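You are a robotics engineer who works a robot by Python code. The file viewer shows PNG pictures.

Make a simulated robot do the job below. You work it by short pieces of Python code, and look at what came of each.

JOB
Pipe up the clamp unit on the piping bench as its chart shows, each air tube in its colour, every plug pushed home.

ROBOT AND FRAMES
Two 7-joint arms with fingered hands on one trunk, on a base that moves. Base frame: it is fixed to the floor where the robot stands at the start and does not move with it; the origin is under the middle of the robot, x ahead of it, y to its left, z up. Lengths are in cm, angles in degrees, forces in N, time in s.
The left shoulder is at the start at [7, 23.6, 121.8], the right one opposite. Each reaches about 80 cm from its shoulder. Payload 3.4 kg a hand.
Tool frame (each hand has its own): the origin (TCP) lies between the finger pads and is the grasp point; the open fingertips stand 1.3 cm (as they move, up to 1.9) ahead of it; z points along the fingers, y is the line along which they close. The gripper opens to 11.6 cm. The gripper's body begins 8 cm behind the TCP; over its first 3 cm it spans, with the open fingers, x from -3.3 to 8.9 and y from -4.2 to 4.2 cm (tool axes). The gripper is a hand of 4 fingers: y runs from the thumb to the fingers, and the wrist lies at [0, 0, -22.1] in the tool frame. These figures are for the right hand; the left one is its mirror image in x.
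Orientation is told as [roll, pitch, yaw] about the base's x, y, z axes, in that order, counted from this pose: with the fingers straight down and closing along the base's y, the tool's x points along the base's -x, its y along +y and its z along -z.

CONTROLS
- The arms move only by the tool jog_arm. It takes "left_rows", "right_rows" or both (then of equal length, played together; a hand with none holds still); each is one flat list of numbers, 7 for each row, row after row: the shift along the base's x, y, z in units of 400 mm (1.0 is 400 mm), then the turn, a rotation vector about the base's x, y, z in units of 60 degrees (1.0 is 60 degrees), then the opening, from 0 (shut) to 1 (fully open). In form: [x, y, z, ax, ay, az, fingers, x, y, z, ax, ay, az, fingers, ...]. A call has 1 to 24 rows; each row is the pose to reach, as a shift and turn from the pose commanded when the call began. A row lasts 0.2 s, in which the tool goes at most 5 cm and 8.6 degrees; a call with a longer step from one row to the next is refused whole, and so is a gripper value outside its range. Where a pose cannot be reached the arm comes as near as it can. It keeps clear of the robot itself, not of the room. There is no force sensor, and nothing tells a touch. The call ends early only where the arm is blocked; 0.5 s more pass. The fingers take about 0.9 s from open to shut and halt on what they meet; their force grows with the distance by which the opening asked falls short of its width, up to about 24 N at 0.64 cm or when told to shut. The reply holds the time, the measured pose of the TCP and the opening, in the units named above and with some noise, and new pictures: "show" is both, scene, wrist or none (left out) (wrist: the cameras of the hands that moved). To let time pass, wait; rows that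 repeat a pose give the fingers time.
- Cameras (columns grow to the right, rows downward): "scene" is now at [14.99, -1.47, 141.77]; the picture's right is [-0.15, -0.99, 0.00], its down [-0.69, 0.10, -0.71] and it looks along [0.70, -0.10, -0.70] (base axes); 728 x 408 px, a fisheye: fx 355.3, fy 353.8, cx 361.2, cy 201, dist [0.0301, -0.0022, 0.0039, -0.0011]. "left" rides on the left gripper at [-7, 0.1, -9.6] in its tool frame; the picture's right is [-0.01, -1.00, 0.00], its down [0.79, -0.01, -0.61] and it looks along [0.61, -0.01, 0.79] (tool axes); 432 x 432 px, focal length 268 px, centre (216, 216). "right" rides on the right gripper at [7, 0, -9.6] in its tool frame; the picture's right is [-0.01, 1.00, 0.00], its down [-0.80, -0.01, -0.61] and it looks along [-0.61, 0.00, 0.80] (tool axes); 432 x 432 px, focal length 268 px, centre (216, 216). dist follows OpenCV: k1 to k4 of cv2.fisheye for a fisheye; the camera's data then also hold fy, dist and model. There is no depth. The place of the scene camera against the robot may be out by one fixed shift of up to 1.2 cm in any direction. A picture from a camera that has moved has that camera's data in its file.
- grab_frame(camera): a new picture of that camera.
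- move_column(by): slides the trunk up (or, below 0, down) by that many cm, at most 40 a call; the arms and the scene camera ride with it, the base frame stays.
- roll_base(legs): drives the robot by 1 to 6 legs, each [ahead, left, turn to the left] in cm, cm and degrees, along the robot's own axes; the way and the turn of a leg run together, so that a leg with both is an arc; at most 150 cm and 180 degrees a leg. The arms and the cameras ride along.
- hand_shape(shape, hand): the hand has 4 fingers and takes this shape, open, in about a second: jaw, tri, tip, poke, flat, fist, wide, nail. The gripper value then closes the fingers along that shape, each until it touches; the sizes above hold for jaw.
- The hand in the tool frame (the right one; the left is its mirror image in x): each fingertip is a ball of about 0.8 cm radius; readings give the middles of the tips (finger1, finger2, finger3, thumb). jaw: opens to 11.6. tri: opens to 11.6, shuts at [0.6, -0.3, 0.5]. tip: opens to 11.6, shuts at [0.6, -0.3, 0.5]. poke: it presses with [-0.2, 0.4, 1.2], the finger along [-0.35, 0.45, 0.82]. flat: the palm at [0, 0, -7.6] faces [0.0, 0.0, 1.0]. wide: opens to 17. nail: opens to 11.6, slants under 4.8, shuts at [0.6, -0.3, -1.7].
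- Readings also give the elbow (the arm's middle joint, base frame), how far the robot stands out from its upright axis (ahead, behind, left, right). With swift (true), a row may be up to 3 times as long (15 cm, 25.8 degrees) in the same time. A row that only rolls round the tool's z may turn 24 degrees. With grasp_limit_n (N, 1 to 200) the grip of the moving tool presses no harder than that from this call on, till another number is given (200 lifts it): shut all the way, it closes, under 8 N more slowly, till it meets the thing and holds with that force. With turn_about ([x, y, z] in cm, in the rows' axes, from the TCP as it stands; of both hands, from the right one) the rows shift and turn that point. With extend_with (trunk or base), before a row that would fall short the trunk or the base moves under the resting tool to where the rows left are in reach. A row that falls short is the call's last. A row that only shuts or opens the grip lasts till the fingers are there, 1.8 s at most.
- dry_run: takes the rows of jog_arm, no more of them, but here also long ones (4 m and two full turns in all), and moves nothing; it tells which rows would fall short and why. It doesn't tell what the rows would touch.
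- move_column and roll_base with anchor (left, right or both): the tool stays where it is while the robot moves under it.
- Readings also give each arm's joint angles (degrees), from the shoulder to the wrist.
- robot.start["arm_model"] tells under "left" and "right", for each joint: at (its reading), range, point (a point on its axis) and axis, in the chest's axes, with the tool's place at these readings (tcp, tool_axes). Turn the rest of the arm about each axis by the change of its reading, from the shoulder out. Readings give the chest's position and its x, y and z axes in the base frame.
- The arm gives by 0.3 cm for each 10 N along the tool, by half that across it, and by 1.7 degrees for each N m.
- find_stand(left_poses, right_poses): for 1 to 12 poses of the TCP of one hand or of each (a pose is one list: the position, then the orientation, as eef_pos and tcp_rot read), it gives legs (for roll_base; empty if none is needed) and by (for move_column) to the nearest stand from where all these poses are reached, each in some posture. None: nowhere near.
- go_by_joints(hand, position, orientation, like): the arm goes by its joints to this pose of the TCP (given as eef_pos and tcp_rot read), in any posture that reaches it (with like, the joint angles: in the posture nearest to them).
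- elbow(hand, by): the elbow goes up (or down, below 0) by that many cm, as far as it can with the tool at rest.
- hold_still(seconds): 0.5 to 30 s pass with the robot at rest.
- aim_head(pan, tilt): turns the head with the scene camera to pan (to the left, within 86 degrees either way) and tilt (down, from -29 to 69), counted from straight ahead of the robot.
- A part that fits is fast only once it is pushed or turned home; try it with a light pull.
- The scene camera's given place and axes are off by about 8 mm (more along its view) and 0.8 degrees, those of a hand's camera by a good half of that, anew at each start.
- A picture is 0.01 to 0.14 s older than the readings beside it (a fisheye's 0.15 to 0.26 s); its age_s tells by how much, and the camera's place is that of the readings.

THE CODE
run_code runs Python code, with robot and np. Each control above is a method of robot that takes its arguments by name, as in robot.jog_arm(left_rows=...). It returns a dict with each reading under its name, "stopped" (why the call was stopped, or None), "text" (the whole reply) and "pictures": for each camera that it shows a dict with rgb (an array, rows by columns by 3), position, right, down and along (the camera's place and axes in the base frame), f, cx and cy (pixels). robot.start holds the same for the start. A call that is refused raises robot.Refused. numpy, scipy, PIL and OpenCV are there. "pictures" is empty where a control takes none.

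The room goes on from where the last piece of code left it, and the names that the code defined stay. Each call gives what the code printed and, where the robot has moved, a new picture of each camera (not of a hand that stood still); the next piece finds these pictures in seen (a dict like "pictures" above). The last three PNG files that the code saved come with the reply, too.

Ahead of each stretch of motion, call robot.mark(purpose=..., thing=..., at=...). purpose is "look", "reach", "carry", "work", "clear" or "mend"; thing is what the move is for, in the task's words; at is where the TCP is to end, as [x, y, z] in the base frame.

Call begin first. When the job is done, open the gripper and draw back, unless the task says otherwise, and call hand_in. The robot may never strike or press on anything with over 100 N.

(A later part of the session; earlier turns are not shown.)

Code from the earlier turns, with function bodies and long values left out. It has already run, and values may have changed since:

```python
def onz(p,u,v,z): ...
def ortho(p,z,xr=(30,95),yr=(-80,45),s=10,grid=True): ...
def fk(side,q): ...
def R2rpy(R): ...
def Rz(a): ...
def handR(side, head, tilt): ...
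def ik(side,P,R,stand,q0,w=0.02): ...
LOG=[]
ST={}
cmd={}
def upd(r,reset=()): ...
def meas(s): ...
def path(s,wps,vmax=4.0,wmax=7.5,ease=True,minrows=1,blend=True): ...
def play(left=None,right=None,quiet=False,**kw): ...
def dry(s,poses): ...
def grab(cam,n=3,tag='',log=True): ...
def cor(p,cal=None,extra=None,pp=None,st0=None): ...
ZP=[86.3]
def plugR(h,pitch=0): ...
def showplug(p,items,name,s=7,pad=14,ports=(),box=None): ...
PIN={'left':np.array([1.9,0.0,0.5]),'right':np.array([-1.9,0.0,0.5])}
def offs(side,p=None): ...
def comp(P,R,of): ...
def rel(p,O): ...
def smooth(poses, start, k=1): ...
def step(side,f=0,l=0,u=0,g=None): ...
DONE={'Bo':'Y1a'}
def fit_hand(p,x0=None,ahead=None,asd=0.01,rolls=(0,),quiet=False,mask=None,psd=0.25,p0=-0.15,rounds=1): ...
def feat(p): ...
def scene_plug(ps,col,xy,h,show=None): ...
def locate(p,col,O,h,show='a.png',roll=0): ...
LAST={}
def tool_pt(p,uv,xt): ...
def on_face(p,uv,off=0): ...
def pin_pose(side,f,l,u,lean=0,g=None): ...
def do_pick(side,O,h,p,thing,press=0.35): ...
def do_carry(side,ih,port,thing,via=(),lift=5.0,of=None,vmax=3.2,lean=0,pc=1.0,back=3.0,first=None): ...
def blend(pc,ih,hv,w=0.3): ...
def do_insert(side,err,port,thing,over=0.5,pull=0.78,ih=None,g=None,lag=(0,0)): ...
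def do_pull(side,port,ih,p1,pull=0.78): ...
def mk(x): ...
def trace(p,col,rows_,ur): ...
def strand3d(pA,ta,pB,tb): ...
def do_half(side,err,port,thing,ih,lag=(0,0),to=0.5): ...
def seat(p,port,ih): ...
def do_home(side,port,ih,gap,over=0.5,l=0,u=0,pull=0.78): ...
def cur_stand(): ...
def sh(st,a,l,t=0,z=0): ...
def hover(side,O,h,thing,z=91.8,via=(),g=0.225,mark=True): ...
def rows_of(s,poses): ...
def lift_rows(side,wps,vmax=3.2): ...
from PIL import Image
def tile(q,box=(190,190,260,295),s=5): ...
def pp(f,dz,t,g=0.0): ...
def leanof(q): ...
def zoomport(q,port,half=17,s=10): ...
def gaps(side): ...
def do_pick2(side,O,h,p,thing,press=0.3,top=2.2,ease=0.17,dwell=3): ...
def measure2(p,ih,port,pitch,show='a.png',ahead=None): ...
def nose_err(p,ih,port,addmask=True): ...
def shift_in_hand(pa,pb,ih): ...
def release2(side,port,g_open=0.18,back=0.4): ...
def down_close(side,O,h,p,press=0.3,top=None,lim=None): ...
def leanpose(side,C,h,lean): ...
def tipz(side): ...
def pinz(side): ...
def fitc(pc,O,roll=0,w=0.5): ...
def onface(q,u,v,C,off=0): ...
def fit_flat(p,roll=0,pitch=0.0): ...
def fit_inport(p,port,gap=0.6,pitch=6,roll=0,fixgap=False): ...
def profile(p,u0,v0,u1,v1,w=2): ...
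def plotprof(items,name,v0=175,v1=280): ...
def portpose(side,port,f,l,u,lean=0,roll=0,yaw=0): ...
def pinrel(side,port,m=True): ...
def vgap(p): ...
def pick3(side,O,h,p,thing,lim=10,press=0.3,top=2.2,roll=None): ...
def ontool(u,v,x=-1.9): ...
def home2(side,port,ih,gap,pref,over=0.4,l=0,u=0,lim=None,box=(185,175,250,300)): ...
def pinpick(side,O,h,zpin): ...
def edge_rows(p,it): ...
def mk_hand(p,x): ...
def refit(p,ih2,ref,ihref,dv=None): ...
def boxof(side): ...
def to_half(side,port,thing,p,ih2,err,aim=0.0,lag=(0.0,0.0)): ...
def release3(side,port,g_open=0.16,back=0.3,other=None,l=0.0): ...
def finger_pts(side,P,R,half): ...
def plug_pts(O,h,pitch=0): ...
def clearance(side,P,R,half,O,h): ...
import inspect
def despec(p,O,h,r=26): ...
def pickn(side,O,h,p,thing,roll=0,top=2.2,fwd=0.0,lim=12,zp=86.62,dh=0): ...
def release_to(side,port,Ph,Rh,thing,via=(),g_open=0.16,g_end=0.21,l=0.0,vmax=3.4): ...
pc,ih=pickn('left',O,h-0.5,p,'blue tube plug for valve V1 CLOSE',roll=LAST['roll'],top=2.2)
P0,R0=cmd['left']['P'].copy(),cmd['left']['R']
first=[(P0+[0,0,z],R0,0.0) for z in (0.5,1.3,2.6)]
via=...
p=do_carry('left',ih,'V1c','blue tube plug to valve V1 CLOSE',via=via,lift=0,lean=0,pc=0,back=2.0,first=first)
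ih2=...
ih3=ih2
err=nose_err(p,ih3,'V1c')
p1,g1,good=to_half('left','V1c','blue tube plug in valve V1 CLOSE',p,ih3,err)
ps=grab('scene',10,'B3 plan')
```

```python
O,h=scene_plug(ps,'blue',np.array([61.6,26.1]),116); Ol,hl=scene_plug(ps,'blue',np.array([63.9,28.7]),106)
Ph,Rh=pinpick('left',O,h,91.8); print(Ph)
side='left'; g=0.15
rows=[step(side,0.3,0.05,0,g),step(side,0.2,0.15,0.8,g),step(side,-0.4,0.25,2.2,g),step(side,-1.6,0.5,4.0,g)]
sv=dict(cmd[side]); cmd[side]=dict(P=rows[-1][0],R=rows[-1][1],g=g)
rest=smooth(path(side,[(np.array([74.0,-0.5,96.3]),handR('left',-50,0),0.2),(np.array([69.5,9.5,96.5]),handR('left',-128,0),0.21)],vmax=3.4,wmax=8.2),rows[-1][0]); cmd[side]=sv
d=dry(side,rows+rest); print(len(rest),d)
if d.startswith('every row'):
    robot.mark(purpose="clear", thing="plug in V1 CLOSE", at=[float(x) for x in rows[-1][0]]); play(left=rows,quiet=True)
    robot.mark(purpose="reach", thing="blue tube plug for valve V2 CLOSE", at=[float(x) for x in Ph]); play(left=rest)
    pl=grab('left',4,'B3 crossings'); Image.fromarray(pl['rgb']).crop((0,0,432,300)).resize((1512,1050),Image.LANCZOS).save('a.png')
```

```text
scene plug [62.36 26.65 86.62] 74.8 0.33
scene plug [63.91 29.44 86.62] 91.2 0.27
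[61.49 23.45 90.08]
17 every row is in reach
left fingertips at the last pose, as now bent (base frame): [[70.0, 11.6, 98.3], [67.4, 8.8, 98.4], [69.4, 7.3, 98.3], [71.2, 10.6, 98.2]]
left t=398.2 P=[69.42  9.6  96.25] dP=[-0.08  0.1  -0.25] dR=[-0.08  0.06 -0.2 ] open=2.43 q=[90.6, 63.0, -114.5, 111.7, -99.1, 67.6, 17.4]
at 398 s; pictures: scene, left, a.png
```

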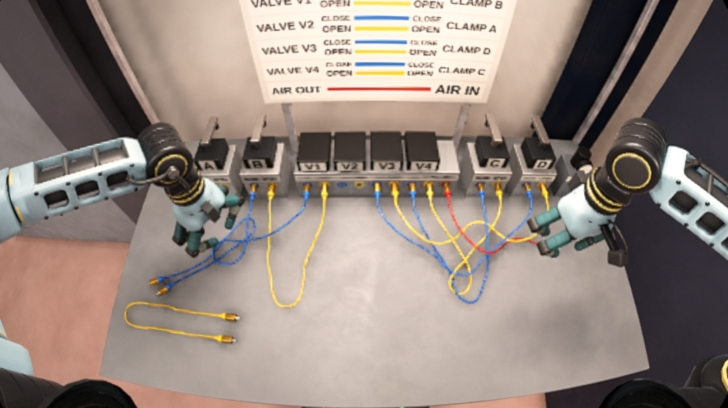

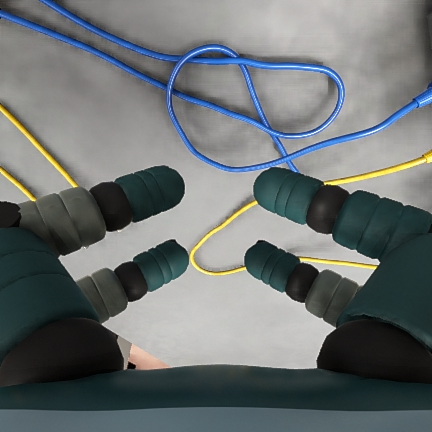

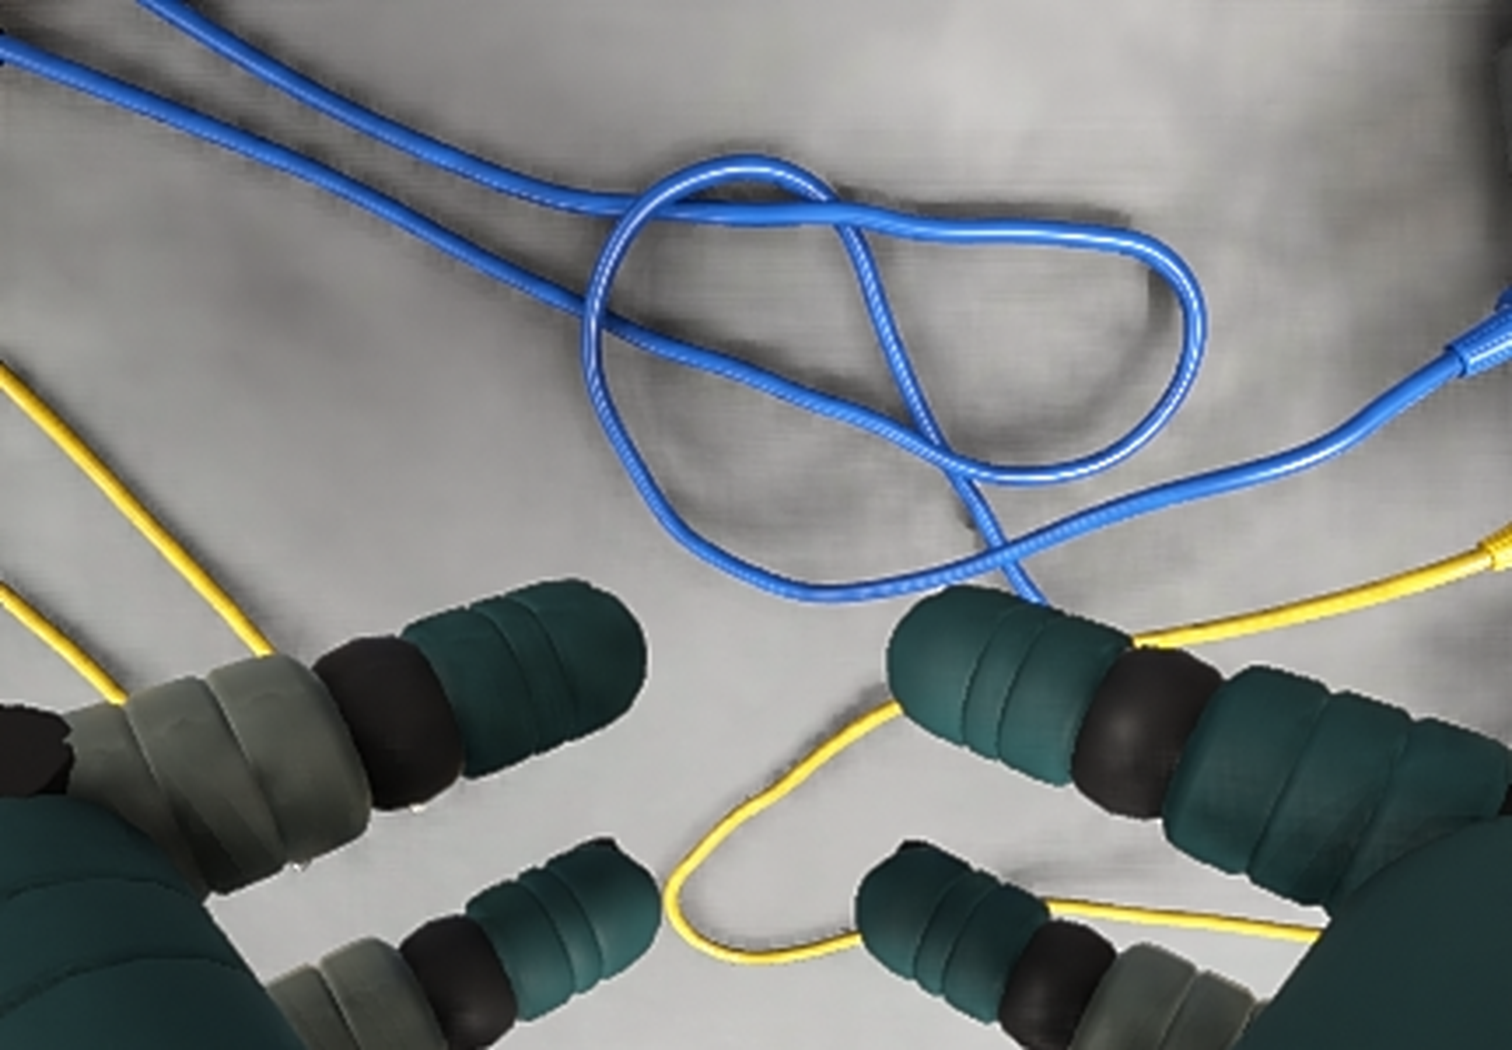

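```python
print({k:v for k,v in ST.items() if 'left' in k and ('rot' in k or 'pos' in k)}); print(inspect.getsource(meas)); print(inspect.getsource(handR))
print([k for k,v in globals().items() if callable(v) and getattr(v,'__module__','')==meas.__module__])
ps=grab('scene',8,'B3l'); ortho(cor(ps),ZP[0],(56,72),(16,36),45).save('a.png')
Ol=np.array([63.85,28.7,ZP[0]]); hl=108.0; st=cur_stand(); q0=np.array(ST['left_joint angles']); qf=q0.copy(); qf[4]+=180; qf[5]*=-1; qf[6]=50
for nm,(P_,R_) in dict(high=pinpick('left',Ol,hl+8,98),pick=pinpick('left',Ol,hl+8,86.6),Ac=portpose('left','Ac',-1.3,0,0)).items():
    q,e,el=ik('left',P_,R_,st,qf); print(nm,np.round(P_,1),np.round(q),round(e,2))
qn=q0.copy(); qn[6]=-130
q,e,el=ik('left',*pinpick('left',np.array([61.7,26.0,86.6]),116,86.6),st,qn); print('B3r',np.round(q),e)
```

```text
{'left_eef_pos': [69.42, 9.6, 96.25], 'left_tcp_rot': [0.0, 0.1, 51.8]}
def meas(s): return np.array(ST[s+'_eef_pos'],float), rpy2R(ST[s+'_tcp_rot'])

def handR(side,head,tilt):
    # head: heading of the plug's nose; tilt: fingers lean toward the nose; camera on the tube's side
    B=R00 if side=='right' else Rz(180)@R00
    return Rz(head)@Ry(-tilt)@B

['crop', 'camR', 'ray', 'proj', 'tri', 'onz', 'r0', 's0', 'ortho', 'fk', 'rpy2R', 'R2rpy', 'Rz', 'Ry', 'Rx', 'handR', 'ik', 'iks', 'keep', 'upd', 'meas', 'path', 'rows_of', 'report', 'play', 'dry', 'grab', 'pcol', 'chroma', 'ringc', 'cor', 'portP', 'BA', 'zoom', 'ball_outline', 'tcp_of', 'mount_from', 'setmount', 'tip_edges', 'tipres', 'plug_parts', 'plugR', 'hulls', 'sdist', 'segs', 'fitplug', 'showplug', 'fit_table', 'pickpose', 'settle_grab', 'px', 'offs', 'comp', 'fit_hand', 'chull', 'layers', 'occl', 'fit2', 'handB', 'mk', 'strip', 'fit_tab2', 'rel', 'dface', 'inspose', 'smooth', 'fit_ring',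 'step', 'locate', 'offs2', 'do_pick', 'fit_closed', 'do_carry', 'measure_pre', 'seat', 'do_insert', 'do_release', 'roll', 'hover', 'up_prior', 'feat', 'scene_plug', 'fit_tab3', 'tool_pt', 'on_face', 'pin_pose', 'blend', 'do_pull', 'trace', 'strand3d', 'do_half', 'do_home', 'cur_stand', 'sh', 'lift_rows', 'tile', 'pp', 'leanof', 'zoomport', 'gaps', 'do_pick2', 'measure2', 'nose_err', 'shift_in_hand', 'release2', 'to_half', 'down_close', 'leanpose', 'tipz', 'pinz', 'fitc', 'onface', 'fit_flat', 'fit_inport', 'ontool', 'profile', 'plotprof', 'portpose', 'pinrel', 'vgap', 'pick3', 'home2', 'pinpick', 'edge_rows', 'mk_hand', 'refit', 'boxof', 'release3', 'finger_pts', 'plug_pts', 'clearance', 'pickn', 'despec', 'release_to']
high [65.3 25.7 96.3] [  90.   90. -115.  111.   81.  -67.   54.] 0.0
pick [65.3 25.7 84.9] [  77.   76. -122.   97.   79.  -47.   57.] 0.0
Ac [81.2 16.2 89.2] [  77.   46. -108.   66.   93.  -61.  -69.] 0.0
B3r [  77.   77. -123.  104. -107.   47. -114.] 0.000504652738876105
at 398 s; pictures: a.png
```

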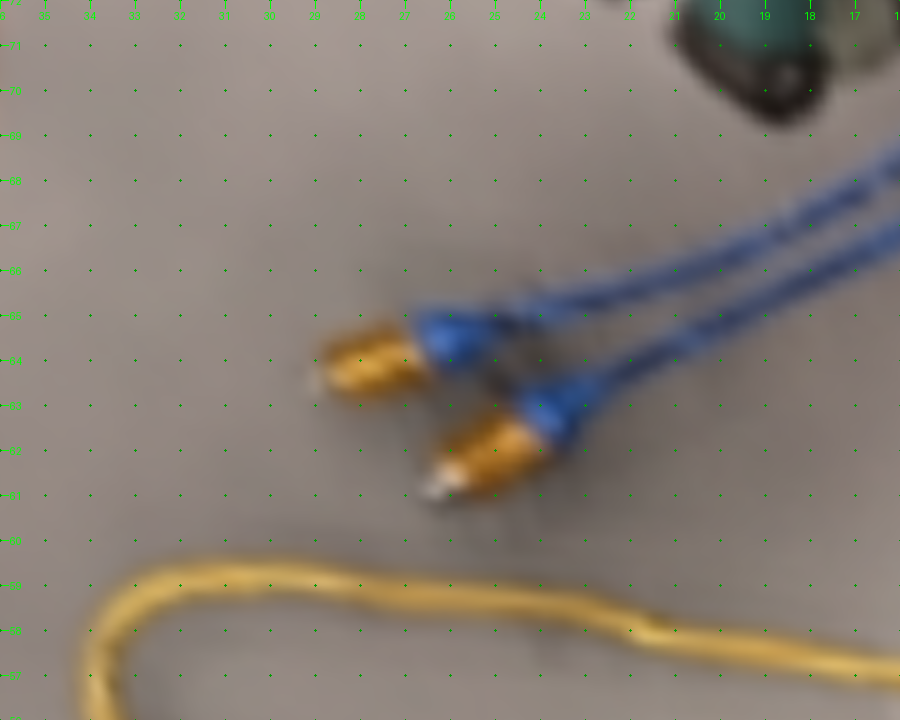

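```python
Ol=np.array([63.65,28.7,ZP[0]]); hl=106.0
Pg,Rg=pinpick('left',Ol,hl+8,97.5); qg,e,el=ik('left',Pg,Rg,st,qf); print(Pg,np.round(qg),e,R2rpy(Rg))
def trace_q(side,qa,qb,st,n=11):
    Rc=Rz(st[2]); o=np.array([st[0]+0.45,st[1],st[3]])
    for t in np.linspace(0,1,n):
        p_,R_,pts=fk(side,qa+(qb-qa)*t); P_=Rc@p_+o; R_=Rc@R_
        print(round(t,1),np.round(P_,1),'z',np.round(R_[:,2],2),'tip',np.round(P_+R_[:,2]*1.3,1),'elbow',np.round(Rc@pts[3]+o))
trace_q('left',q0,qg,st)
```

```text
[65.   25.67 95.78] [  90.   90. -115.  112.   80.  -66.   53.] 0.00030684967675548996 [  0.   0. -66.]
0.0 [69.5  9.8 96.7] z [ 0. -0. -1.] tip [69.5  9.8 95.4] elbow [ 51.  31. 131.]
0.1 [68.2  3.7 98. ] z [-0.05 -0.35 -0.94] tip [68.2  3.3 96.8] elbow [ 50.  32. 131.]
0.2 [ 69.7  -0.8 101.4] z [ 0.03 -0.63 -0.78] tip [ 69.7  -1.6 100.4] elbow [ 49.  33. 131.]
0.3 [ 73.5  -2.5 105.5] z [ 0.21 -0.78 -0.59] tip [ 73.8  -3.5 104.7] elbow [ 48.  33. 131.]
0.4 [ 78.6  -0.7 108.7] z [ 0.45 -0.77 -0.44] tip [ 79.2  -1.7 108.1] elbow [ 47.  34. 131.]
0.5 [ 83.1   4.2 109.8] z [ 0.68 -0.63 -0.39] tip [ 84.    3.3 109.3] elbow [ 46.  35. 131.]
0.6 [ 85.5  11.  108.5] z [ 0.81 -0.39 -0.44] tip [ 86.6  10.4 107.9] elbow [ 44.  35. 131.]
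0.7 [ 84.7  17.9 105.1] z [ 0.79 -0.15 -0.59] tip [ 85.7  17.7 104.3] elbow [ 43.  35. 131.]
0.8 [ 80.4  23.3 100.9] z [ 0.63  0.03 -0.78] tip [81.2 23.4 99.8] elbow [ 42.  36. 131.]
0.9 [73.3 26.  97.3] z [ 0.34  0.08 -0.94] tip [73.8 26.1 96.1] elbow [ 41.  36. 130.]
1.0 [65.  25.7 95.8] z [-0.  0. -1.] tip [65.  25.7 94.5] elbow [ 39.  36. 130.]
at 398 s; pictures: none, as the robot has not moved
```

```python
Pa,Ra=np.array([63.0,15.0,101.0]),handR('left',-150,0); qa,e,_=ik('left',Pa,Ra,st,q0); print(np.round(qa),e)
Pg=np.array([62.5,25.5,100.5]); qg,e,el=ik('left',Pg,Rg,st,qf); print(np.round(qg),e)
trace_q('left',qa,qg,st)
# lever of clamp A: two scene pictures from different trunk heights
pa=[q for q in LOG if q.get('tag')=='plan red'][0]; pb=[q for q in LOG if q.get('tag')=='left plan' and q['cam']=='scene'][0]
for z in (100,103,106): print(z,onz(cor(pa),189,109,z),onz(cor(pb),207,143,z),onz(cor(pa),200,84,z),onz(cor(pb),214.5,119,z))
```

```text
[  95.   84. -113.  129. -101.   76.   -9.] 0.000580556487112412
[  92.   99. -109.  121.   81.  -75.   52.] 0.0004881294782429924
0.0 [ 63.  15. 101.] z [-0.  0. -1.] tip [63.  15.  99.7] elbow [ 42.  36. 131.]
0.1 [ 62.7   7.5 102.6] z [-0.02 -0.38 -0.92] tip [ 62.6   7.  101.4] elbow [ 42.  36. 131.]
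0.2 [ 64.7   2.  106.8] z [ 0.07 -0.68 -0.73] tip [ 64.8   1.1 105.9] elbow [ 41.  36. 131.]
0.3 [ 69.1  -0.2 111.9] z [ 0.26 -0.83 -0.5 ] tip [ 69.5  -1.3 111.3] elbow [ 40.  36. 131.]
0.4 [ 74.7   1.4 115.9] z [ 0.52 -0.8  -0.32] tip [ 75.4   0.4 115.5] elbow [ 40.  36. 131.]
0.5 [ 79.8   6.4 117.4] z [ 0.75 -0.62 -0.25] tip [ 80.7   5.6 117.1] elbow [ 39.  37. 131.]
0.6 [ 82.6  13.2 115.8] z [ 0.88 -0.36 -0.32] tip [ 83.8  12.8 115.4] elbow [ 38.  37. 131.]
0.7 [ 82.1  19.9 111.7] z [ 0.86 -0.11 -0.5 ] tip [ 83.2  19.7 111. ] elbow [ 37.  37. 131.]
0.8 [ 78.   24.6 106.5] z [ 0.68  0.06 -0.73] tip [ 78.8  24.7 105.6] elbow [ 37.  37. 131.]
0.9 [ 70.9  26.5 102.2] z [ 0.37  0.09 -0.92] tip [ 71.4  26.6 101. ] elbow [ 36.  37. 131.]
1.0 [ 62.5  25.5 100.5] z [-0.  0. -1.] tip [62.5 25.5 99.2] elbow [ 35.  37. 131.]
100 [ 88.29  13.65 100.  ] [ 88.83  13.63 100.  ] [ 95.71  13.12 100.  ] [ 95.98  13.26 100.  ]
103 [ 84.63  11.57 103.  ] [ 85.88  11.97 103.  ] [ 91.51  11.08 103.  ] [ 92.61  11.63 103.  ]
106 [ 80.97   9.5  106.  ] [ 82.93  10.32 106.  ] [ 87.31   9.04 106.  ] [ 89.24  10.   106.  ]
at 398 s; pictures: none, as the robot has not moved
```

```python
Ph,Rh=pinpick('left',Ol,hl+8,91.8); Ph=pinpick('left',Ol,hl,91.8)[0]+pinpick('left',Ol,hl,91.8)[1]@PIN['left']-Rh@PIN['left']
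Pg=np.array([63.0,25.6,99.5]); qg,e,el=ik('left',Pg,Rh,st,qf)
robot.mark(purpose="reach", thing="blue tube plug for clamp A CLOSE", at=[float(x) for x in Ph])
r=robot.go_by_joints(hand='left',position=[float(x) for x in Pg],orientation=[float(x) for x in R2rpy(Rh)],like=[float(x) for x in qg]); upd(r); print(r['stopped'],meas('left')[0],ST['left_tcp_rot'],ST['left_joint angles'],ST['chest position'])
cmd['left']=dict(P=Pg.copy(),R=Rh,g=cmd['left']['g'])
if r['stopped'] is None and np.linalg.norm(meas('left')[0]-Pg)<1.0:
    play(left=smooth(path('left',[(Ph,Rh,0.165)],vmax=3.4),Pg)); p=grab('left',4,'B3l hover'); O,h=locate(despec(p,Ol,hl,r=34),'blue',Ol,hl); print(ST['left_fingertips'])
```

```text
None [62.95 25.63 99.37] [-0.1, -0.1, -66.2] [80.8, 97.2, -100.5, 118.9, 81.4, -72.3, 52.0] [25.61, -13.45, 131.75]
left t=403.4 P=[64.74 25.6  89.85] dP=[-0.07  0.   -0.23] dR=[-0.17  0.14 -0.2 ] open=1.85 q=[76.0, 84.2, -112.0, 105.0, 77.9, -55.9, 53.8]
plug [63.9  28.31 86.62] heading 107.7 pitch 0.1 roll -2 err 0.332 rel [ 0.93 -0.18 -5.01] [np.float64(0.1), np.float64(-19.7)]
[[-1.89, 1.79, -1.67], [1.9, 1.66, -1.64], [1.82, -1.73, -1.63], [-1.88, -1.83, -1.69]]
at 403 s; pictures: scene, left, a.png
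```

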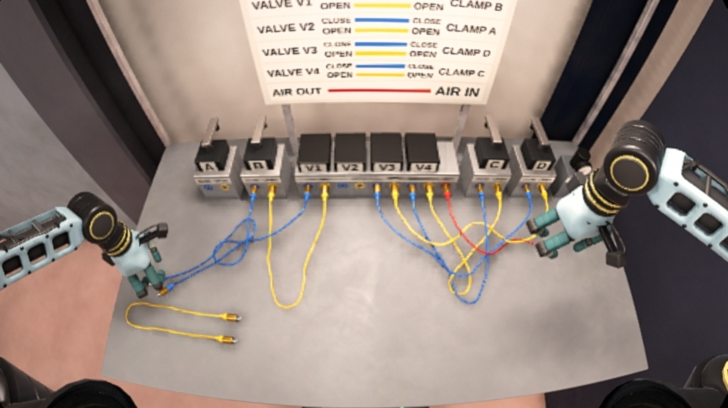

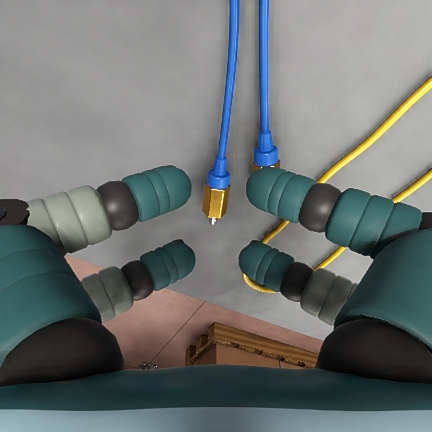

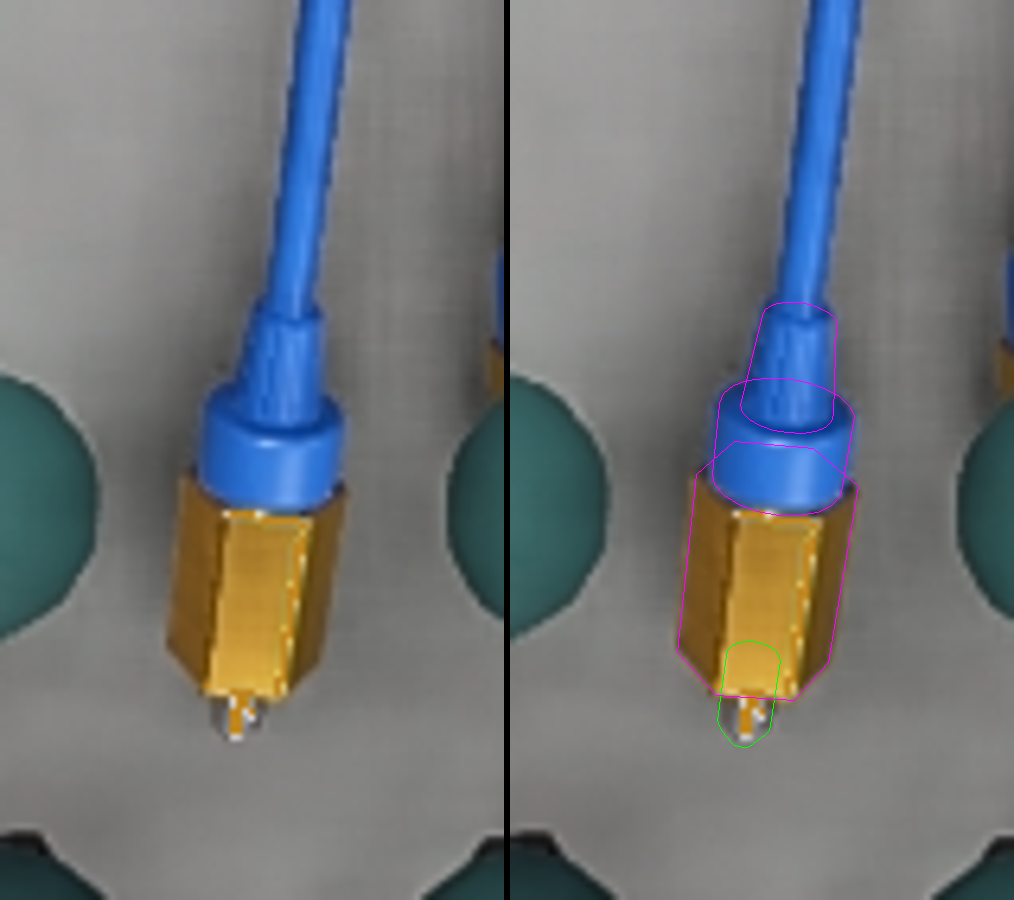

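```python
c=cor(p); P_,R_=pinpick('left',O,h,86.62); C=P_+R_@PIN['left']; B=plugR(h)
for nm,(u,v) in dict(collar=(266,155),bootend=(265.5,130),tube=(264,100)).items(): print(nm,np.round((onz(c,u,v,86.62)-C)@B,2))
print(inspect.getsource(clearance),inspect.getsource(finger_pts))
Or=onz(c,266,155,86.62)+plugR(116)[:,0]*2.3; print(Or)
```

```text
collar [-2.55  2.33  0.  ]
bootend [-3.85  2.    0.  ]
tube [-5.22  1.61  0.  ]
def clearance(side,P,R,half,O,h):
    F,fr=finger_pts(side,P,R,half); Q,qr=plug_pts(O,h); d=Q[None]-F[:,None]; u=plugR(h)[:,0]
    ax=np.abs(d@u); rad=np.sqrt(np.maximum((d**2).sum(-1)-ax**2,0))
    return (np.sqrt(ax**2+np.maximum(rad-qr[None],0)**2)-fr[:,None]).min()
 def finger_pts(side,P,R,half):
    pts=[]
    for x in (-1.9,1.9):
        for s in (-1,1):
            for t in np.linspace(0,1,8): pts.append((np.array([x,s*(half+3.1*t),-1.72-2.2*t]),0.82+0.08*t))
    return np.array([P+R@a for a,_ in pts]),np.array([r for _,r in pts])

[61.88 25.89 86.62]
at 403 s; pictures: none, as the robot has not moved
```

```python
Or=C+B@np.array([-2.55,2.33,0])+plugR(h+13)[:,0]*2.3
for dh in (0,6,10,14):
    R=handR('left',h+dh,0)
    out=[]
    for half in (1.73,1.6,1.3):
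        P=C+[0,0,0.2]-R@PIN['left']; out.append((round(clearance('left',P,R,half,Or,h+13),2),round(clearance('left',P,R,half,O,h),2)))
    print(dh,out)
```

```text
0 [(np.float64(-0.67), np.float64(0.24)), (np.float64(-0.67), np.float64(0.11)), (np.float64(-0.57), np.float64(-0.18))]
6 [(np.float64(-0.66), np.float64(0.23)), (np.float64(-0.61), np.float64(0.1)), (np.float64(-0.45), np.float64(-0.19))]
10 [(np.float64(-0.66), np.float64(0.22)), (np.float64(-0.62), np.float64(0.09)), (np.float64(-0.46), np.float64(-0.2))]
14 [(np.float64(-0.66), np.float64(0.19)), (np.float64(-0.62), np.float64(0.07)), (np.float64(-0.46), np.float64(-0.22))]
at 403 s; pictures: none, as the robot has not moved
```

```python
def pick_slant(side,O,h,p,thing,lat,roll=0,dh=0,lim=12,zp=86.62):
    of=offs(side,p); of=(np.array([of[0][0],of[0][1],0.5*of[0][2]]),of[1])
    P,R=pinpick(side,O,h,zp); C=P+R@PIN[side]; R=handR(side,h+dh,0); P=C-R@PIN[side]; P,R=comp(P,R,of); g=cmd[side]['g']; l=plugR(h)[:,1]*lat
    robot.mark(purpose="reach", thing=thing, at=[float(x) for x in P+l+[0,0,0.2]])
    rows=path(side,[(P+[0,0,2.4],R,g)],vmax=2.0,ease=False)+[(P+l*k+[0,0,z],R,g) for k,z in ((0,1.45),(0.15,0.95),(0.6,0.48),(0.95,0.15),(1,0.0))]+[(P+l,R,0.0)]
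    play(**{side:rows},grasp_limit_n=5); print('5N: pin z %.2f'%pinz(side),np.round(gaps(side),2))
    play(**{side:[step(side,0,0,-0.1)]*2},grasp_limit_n=lim); print('pin z %.2f'%pinz(side),ST[side+'_fingertips'],np.round(gaps(side),2))
    if gaps(side)[0]>2.68 or gaps(side)[1]>1.8:
        play(**{side:[step(side,0,0,0.05)]*2}); print('dwell pin z %.2f'%pinz(side),ST[side+'_fingertips'],np.round(gaps(side),2))
    pc=despec(grab(side,4,thing+' closed'),O+l,h,r=36); f=fit_flat(pc,roll); hv=rel(pc,O+l); print('hover-based',hv)
    ah=0.75*f['x'][0]+0.25*hv[0] if abs(f['x'][0]-hv[0])<0.35 else f['x'][0]
    ih=fit_hand(pc,x0=f['x'],ahead=ah,rolls=(f['x'][5],),psd=0.003,p0=f['x'][4])
    showplug(pc,[ih['it']],'a.png',pad=20)
    return pc,ih
R=handR('left',h+2,0)
for k,z in ((0,1.45),(0.15,0.95),(0.6,0.48),(0.95,0.15),(1,0.0)):
    P=C+B[:,1]*(-1.4*k)+[0,0,z+0.15]-R@PIN['left']; print(k,z,round(clearance('left',P,R,1.75,Or,h+13),2))
pc,ih=pick_slant('left',O,h,p,'blue tube plug for clamp A CLOSE',-1.4,roll=LAST['roll'],dh=2)
```

```text
0 1.45 0.46
0.15 0.95 0.1
0.6 0.48 0.08
0.95 0.15 0.1
1 0.0 0.0
left t=406.0 P=[66.24 25.53 85.08] dP=[0.01 0.   0.1 ] dR=[-0.01  0.13  0.02] open=0.28 q=[70.4, 75.4, -113.2, 95.0, 78.6, -48.7, 50.2]
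5N: pin z 86.81 [ 2.98  1.51 -0.01]
left t=406.7 P=[66.34 25.51 85.16] dP=[ 0.11 -0.02  0.28] dR=[-0.07 -0.    0.02] open=0.06 q=[70.3, 75.3, -113.2, 94.8, 78.7, -48.4, 50.1]
pin z 86.88 [[-1.87, 0.66, -1.79], [1.94, 1.21, -1.86], [1.88, -1.33, -1.84], [-1.9, -0.61, -1.72]] [ 2.54  1.27 -0.06]
flat: ahead 1.45 left 0.01 up -0.18 yaw 1.7 pitch -0.2 roll 10 err 0.397
hover-based [ 1.41 -0.03 -0.18]
in hand: ahead 1.44 left 0.01 up -0.18 yaw 1.7 pitch -0.2 roll 10  err 0.397 nose [ 2.44  0.09 -0.18]
at 407 s; pictures: scene, left, a.png
```

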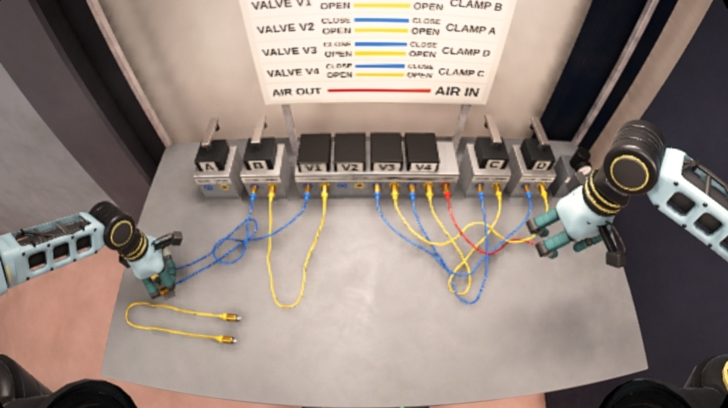

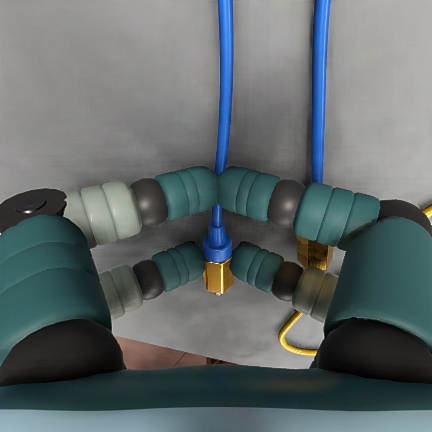

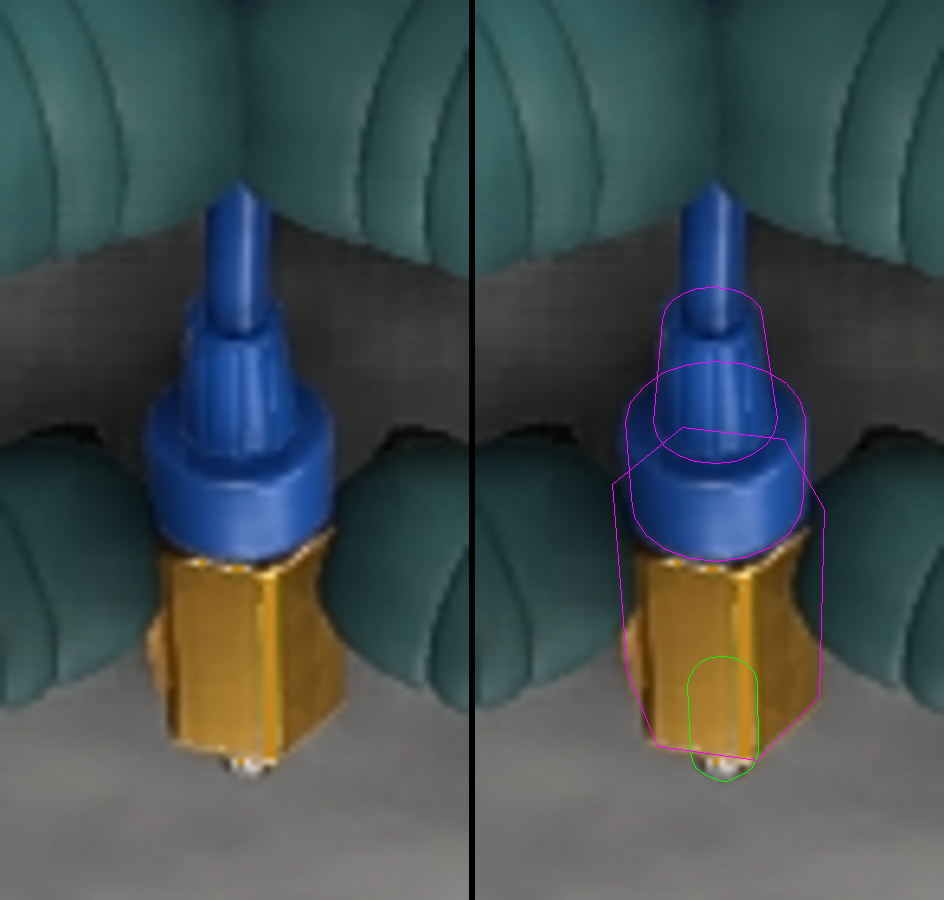

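```python
P0,R0=cmd['left']['P'].copy(),cmd['left']['R']
first=[(P0+[0,0,z],R0,0.0) for z in (0.5,1.3,2.6)]
via=[(np.array([68.5,25.5,89.3]),handR('left',85,0),0.0),(np.array([73.0,23.0,90.0]),handR('left',48,0),0.0),(np.array([75.8,18.8,89.8]),handR('left',15,0),0.0)]
p=do_carry('left',ih,'Ac','blue tube plug to clamp A CLOSE',via=via,lift=0,lean=0,pc=0,back=1.8,first=first)
if p is not None:
    print(np.round(gaps('left'),2), shift_in_hand(pc,p,ih))
    ih2,err=measure2(p,ih,'Ac',0.0)
    Image.fromarray(np.hstack([tile(q,(184,212,254,332),7) for q in (pc,p)])).save('b.png')
```

```text
left t=412.0 P=[78.82 16.56 89.45] dP=[0.01 0.11 0.09] dR=[-0.21 -0.08 -0.08] open=0.05 q=[78.4, 51.5, -110.8, 75.5, 90.2, -59.1, -66.3]
tips [[-1.88, 0.55, -1.75], [1.94, 1.21, -1.86], [1.88, -1.33, -1.84], [-1.9, -0.61, -1.72]]
[ 2.54  1.16 -0.06] (array([0. , 0.5]), 0.89)
in hand: ahead 1.46 left -0.01 up -0.17 yaw 1.2 pitch -0.0 roll 14  err 0.440 nose [ 2.45  0.05 -0.17]
ring off [-0.07 -0.12] fit 0.45 nose rel port (fwd,left,up) [-1.14 -0.02  0.08] plug yaw/pitch vs face [-0.53 -0.05]
at 412 s; pictures: scene, left, a.png, b.png
```

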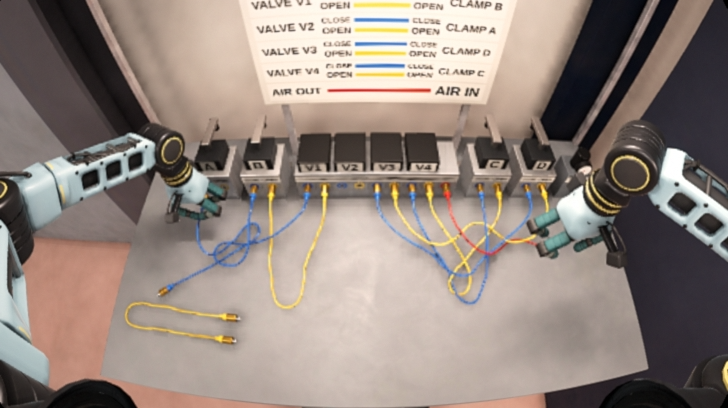

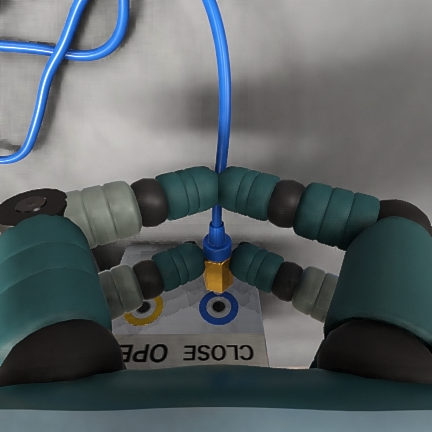

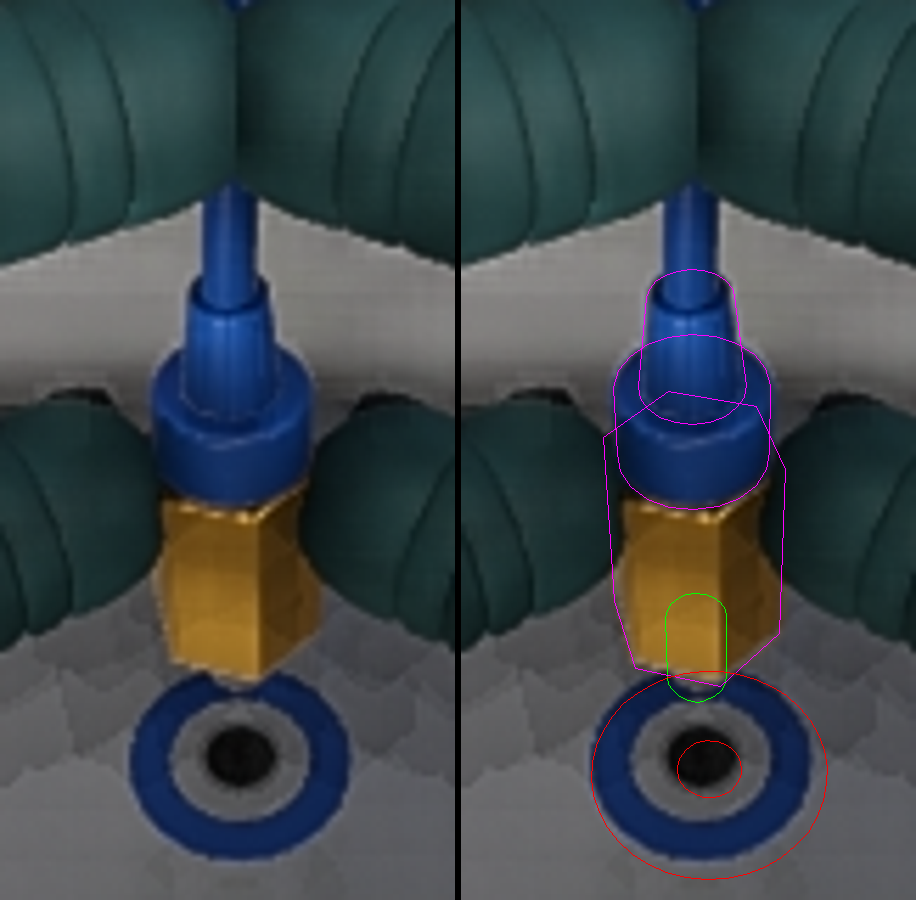

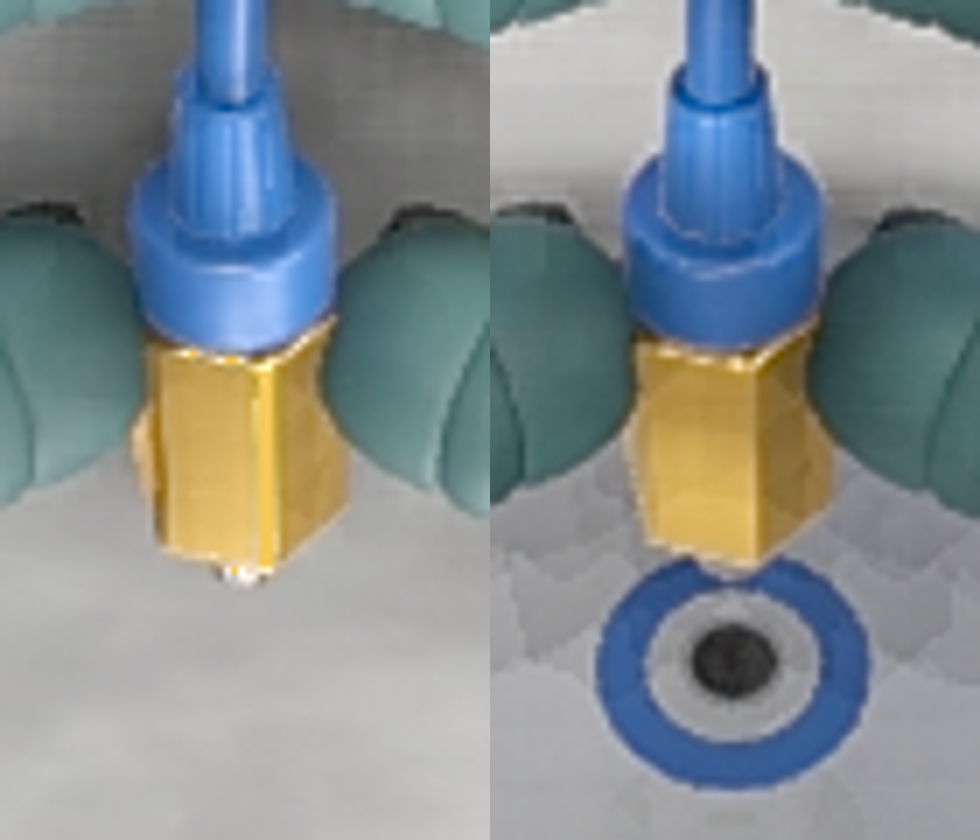

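```python
x=ih2['x'].copy(); x[2]-=0.025; ih3=mk_hand(p,x); err=nose_err(p,ih3,'Ac'); print(err)
p1,g1,good=to_half('left','Ac','blue tube plug in clamp A CLOSE',p,ih3,err); print(good)
if good: ok=home2('left','Ac',ih3,g1,p1,over=0.45,box=boxof('left')); print(ok)
```

```text
[-1.14 -0.02  0.06]
left t=413.0 P=[79.54 16.4  89.2 ] dP=[-0.11  0.   -0.11] dR=[-0.21 -0.08 -0.08] open=0.05 q=[77.9, 50.0, -110.3, 72.9, 91.0, -59.3, -67.4]
mouth [-0.44 -0.07 -0.06] slip (array([0., 0.]), 0.99)
left t=414.1 P=[80.47 16.37 89.21] dP=[-0.3   0.01 -0.14] dR=[-0.12 -0.19 -0.08] open=0.05 q=[77.3, 48.0, -109.4, 69.3, 92.0, -59.8, -69.3]
half: nose [ 0.47 -0.01 -0.05] slip px (array([ 0. , -1.5]), 0.98) gap 0.53 [ 2.54  1.16 -0.06]
True
left t=415.2 P=[81.16 16.24 89.41] dP=[-0.58 -0.04  0.06] dR=[-0.03 -0.3  -0.08] open=0.05 q=[76.6, 46.0, -108.6, 65.7, 93.0, -60.3, -71.1]
pushed: gap -0.01 pin [-1.39 -0.03  0.24] slip (array([-0.5 , -2.75]), 0.98) [ 2.57  1.16 -0.08]
left t=416.1 P=[81.02 16.31 89.36] dP=[ 0.27 -0.06  0.01] dR=[-0.15 -0.39  0.02] open=0.05 q=[77.0, 47.6, -108.7, 68.3, 92.0, -60.0, -69.8]
pulled: gap -0.01 pin [-1.54  0.04  0.19] slip (array([0.25, 2.5 ]), 0.98) [ 2.57  1.16 -0.08]
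True
at 416 s; pictures: scene, left, b.png, a.png
```

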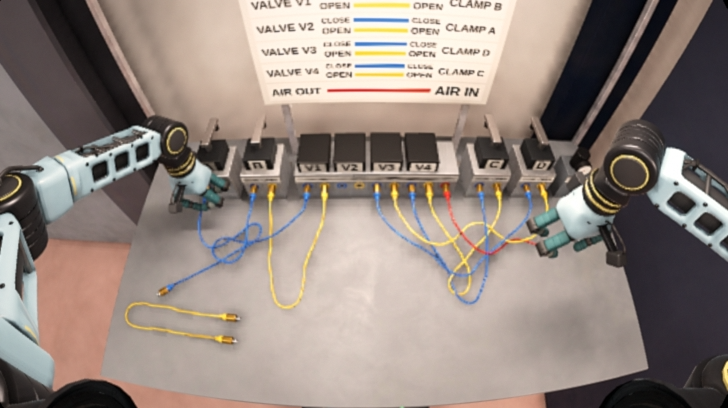

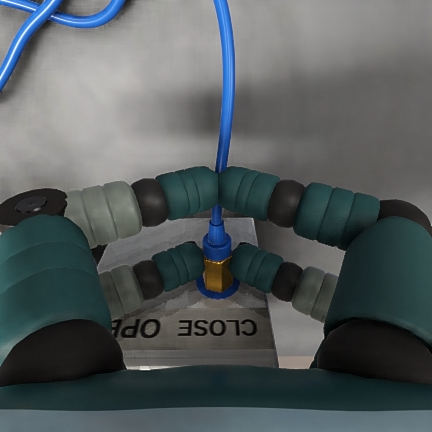

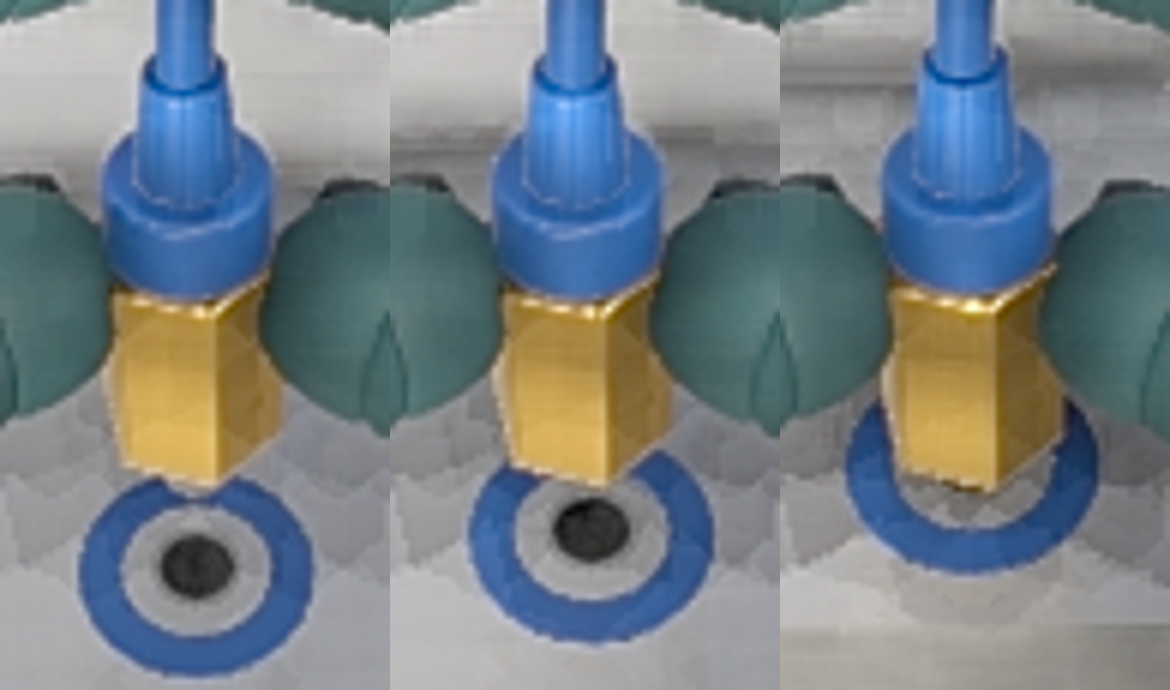

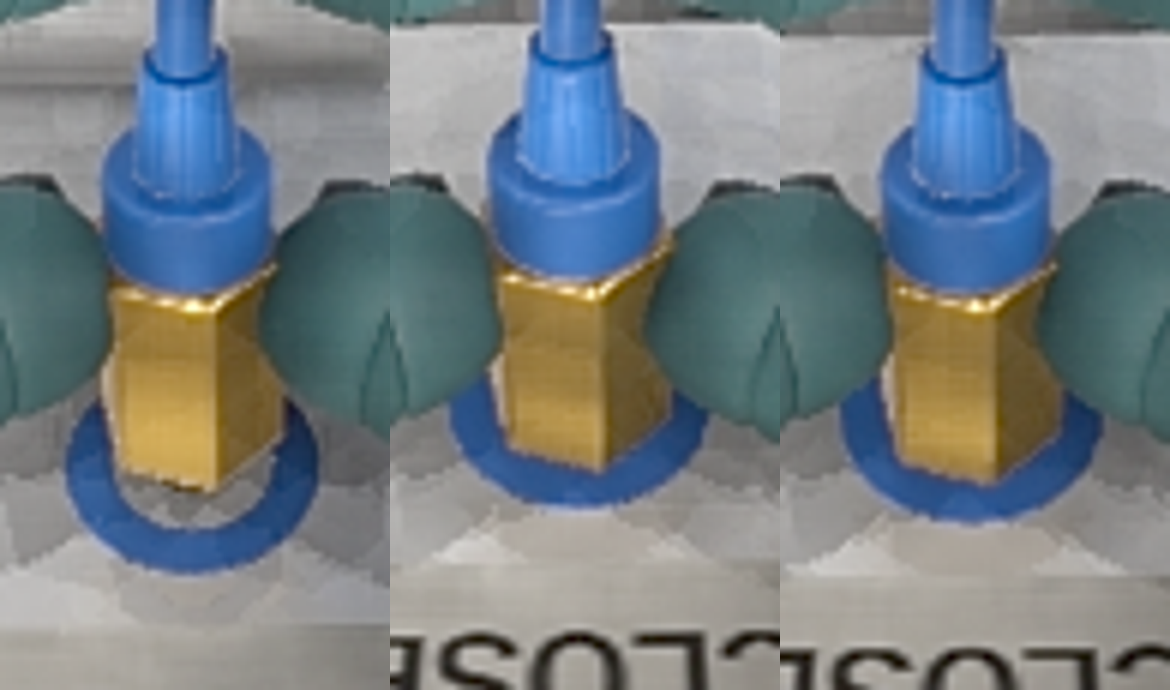

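```python
DONE['Ac']=True
ps=grab('scene',8,'B3r'); ortho(cor(ps),ZP[0],(56,86),(0,36),30).save('a.png')
st=cur_stand(); q0=np.array(ST['left_joint angles'])
Or=np.array([61.75,25.75,ZP[0]]); hr=119.0; Ph,Rh=pinpick('left',Or,hr,91.8)
Pa,Ra=np.array([67.0,19.0,100.0]),handR('left',25,0); qa,e,_=ik('left',Pa,Ra,st,q0); print(np.round(qa),e)
Pg=np.array([62.5,23.0,99.5]); qn=qa.copy(); qn[4]-=180; qn[5]*=-1; qn[6]=-115; qg,e,el=ik('left',Pg,Rh,st,qn); print(np.round(qg),e,Ph)
trace_q('left',qa,qg,st)
```

```text
[  85.   83. -103.  116.   81.  -74.  -25.] 0.0012649485720474841
[  84.   95. -105.  122. -101.   73. -117.] 0.0002092417640095373 [63.36 22.85 90.08]
0.0 [ 67.  19. 100.] z [-0. -0. -1.] tip [67.  19.  98.7] elbow [ 43.  35. 131.]
0.1 [ 74.8  20.4 101.5] z [ 0.37  0.04 -0.93] tip [ 75.3  20.4 100.3] elbow [ 42.  36. 131.]
0.2 [ 80.9  19.8 105.5] z [ 0.67 -0.   -0.75] tip [ 81.8  19.8 104.5] elbow [ 42.  36. 131.]
0.3 [ 84.3  17.2 110.3] z [ 0.84 -0.14 -0.53] tip [ 85.4  17.1 109.6] elbow [ 41.  36. 131.]
0.4 [ 84.5  13.1 114.1] z [ 0.87 -0.34 -0.35] tip [ 85.7  12.6 113.6] elbow [ 41.  36. 131.]
0.5 [ 82.    8.7 115.5] z [ 0.78 -0.56 -0.29] tip [ 83.    8.  115.1] elbow [ 40.  36. 131.]
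0.6 [ 77.6   5.6 114. ] z [ 0.6  -0.72 -0.35] tip [ 78.4   4.7 113.5] elbow [ 39.  36. 131.]
0.7 [ 72.6   5.2 110.1] z [ 0.39 -0.76 -0.53] tip [ 73.1   4.2 109.4] elbow [ 39.  36. 131.]
0.8 [ 68.    8.2 105.2] z [ 0.21 -0.64 -0.74] tip [ 68.3   7.4 104.3] elbow [ 38.  37. 131.]
0.9 [ 64.6  14.5 101.1] z [ 0.07 -0.37 -0.93] tip [64.7 14.  99.9] elbow [ 38.  37. 131.]
1.0 [62.5 23.  99.5] z [-0.  0. -1.] tip [62.5 23.  98.2] elbow [ 37.  37. 131.]
at 416 s; pictures: a.png
```

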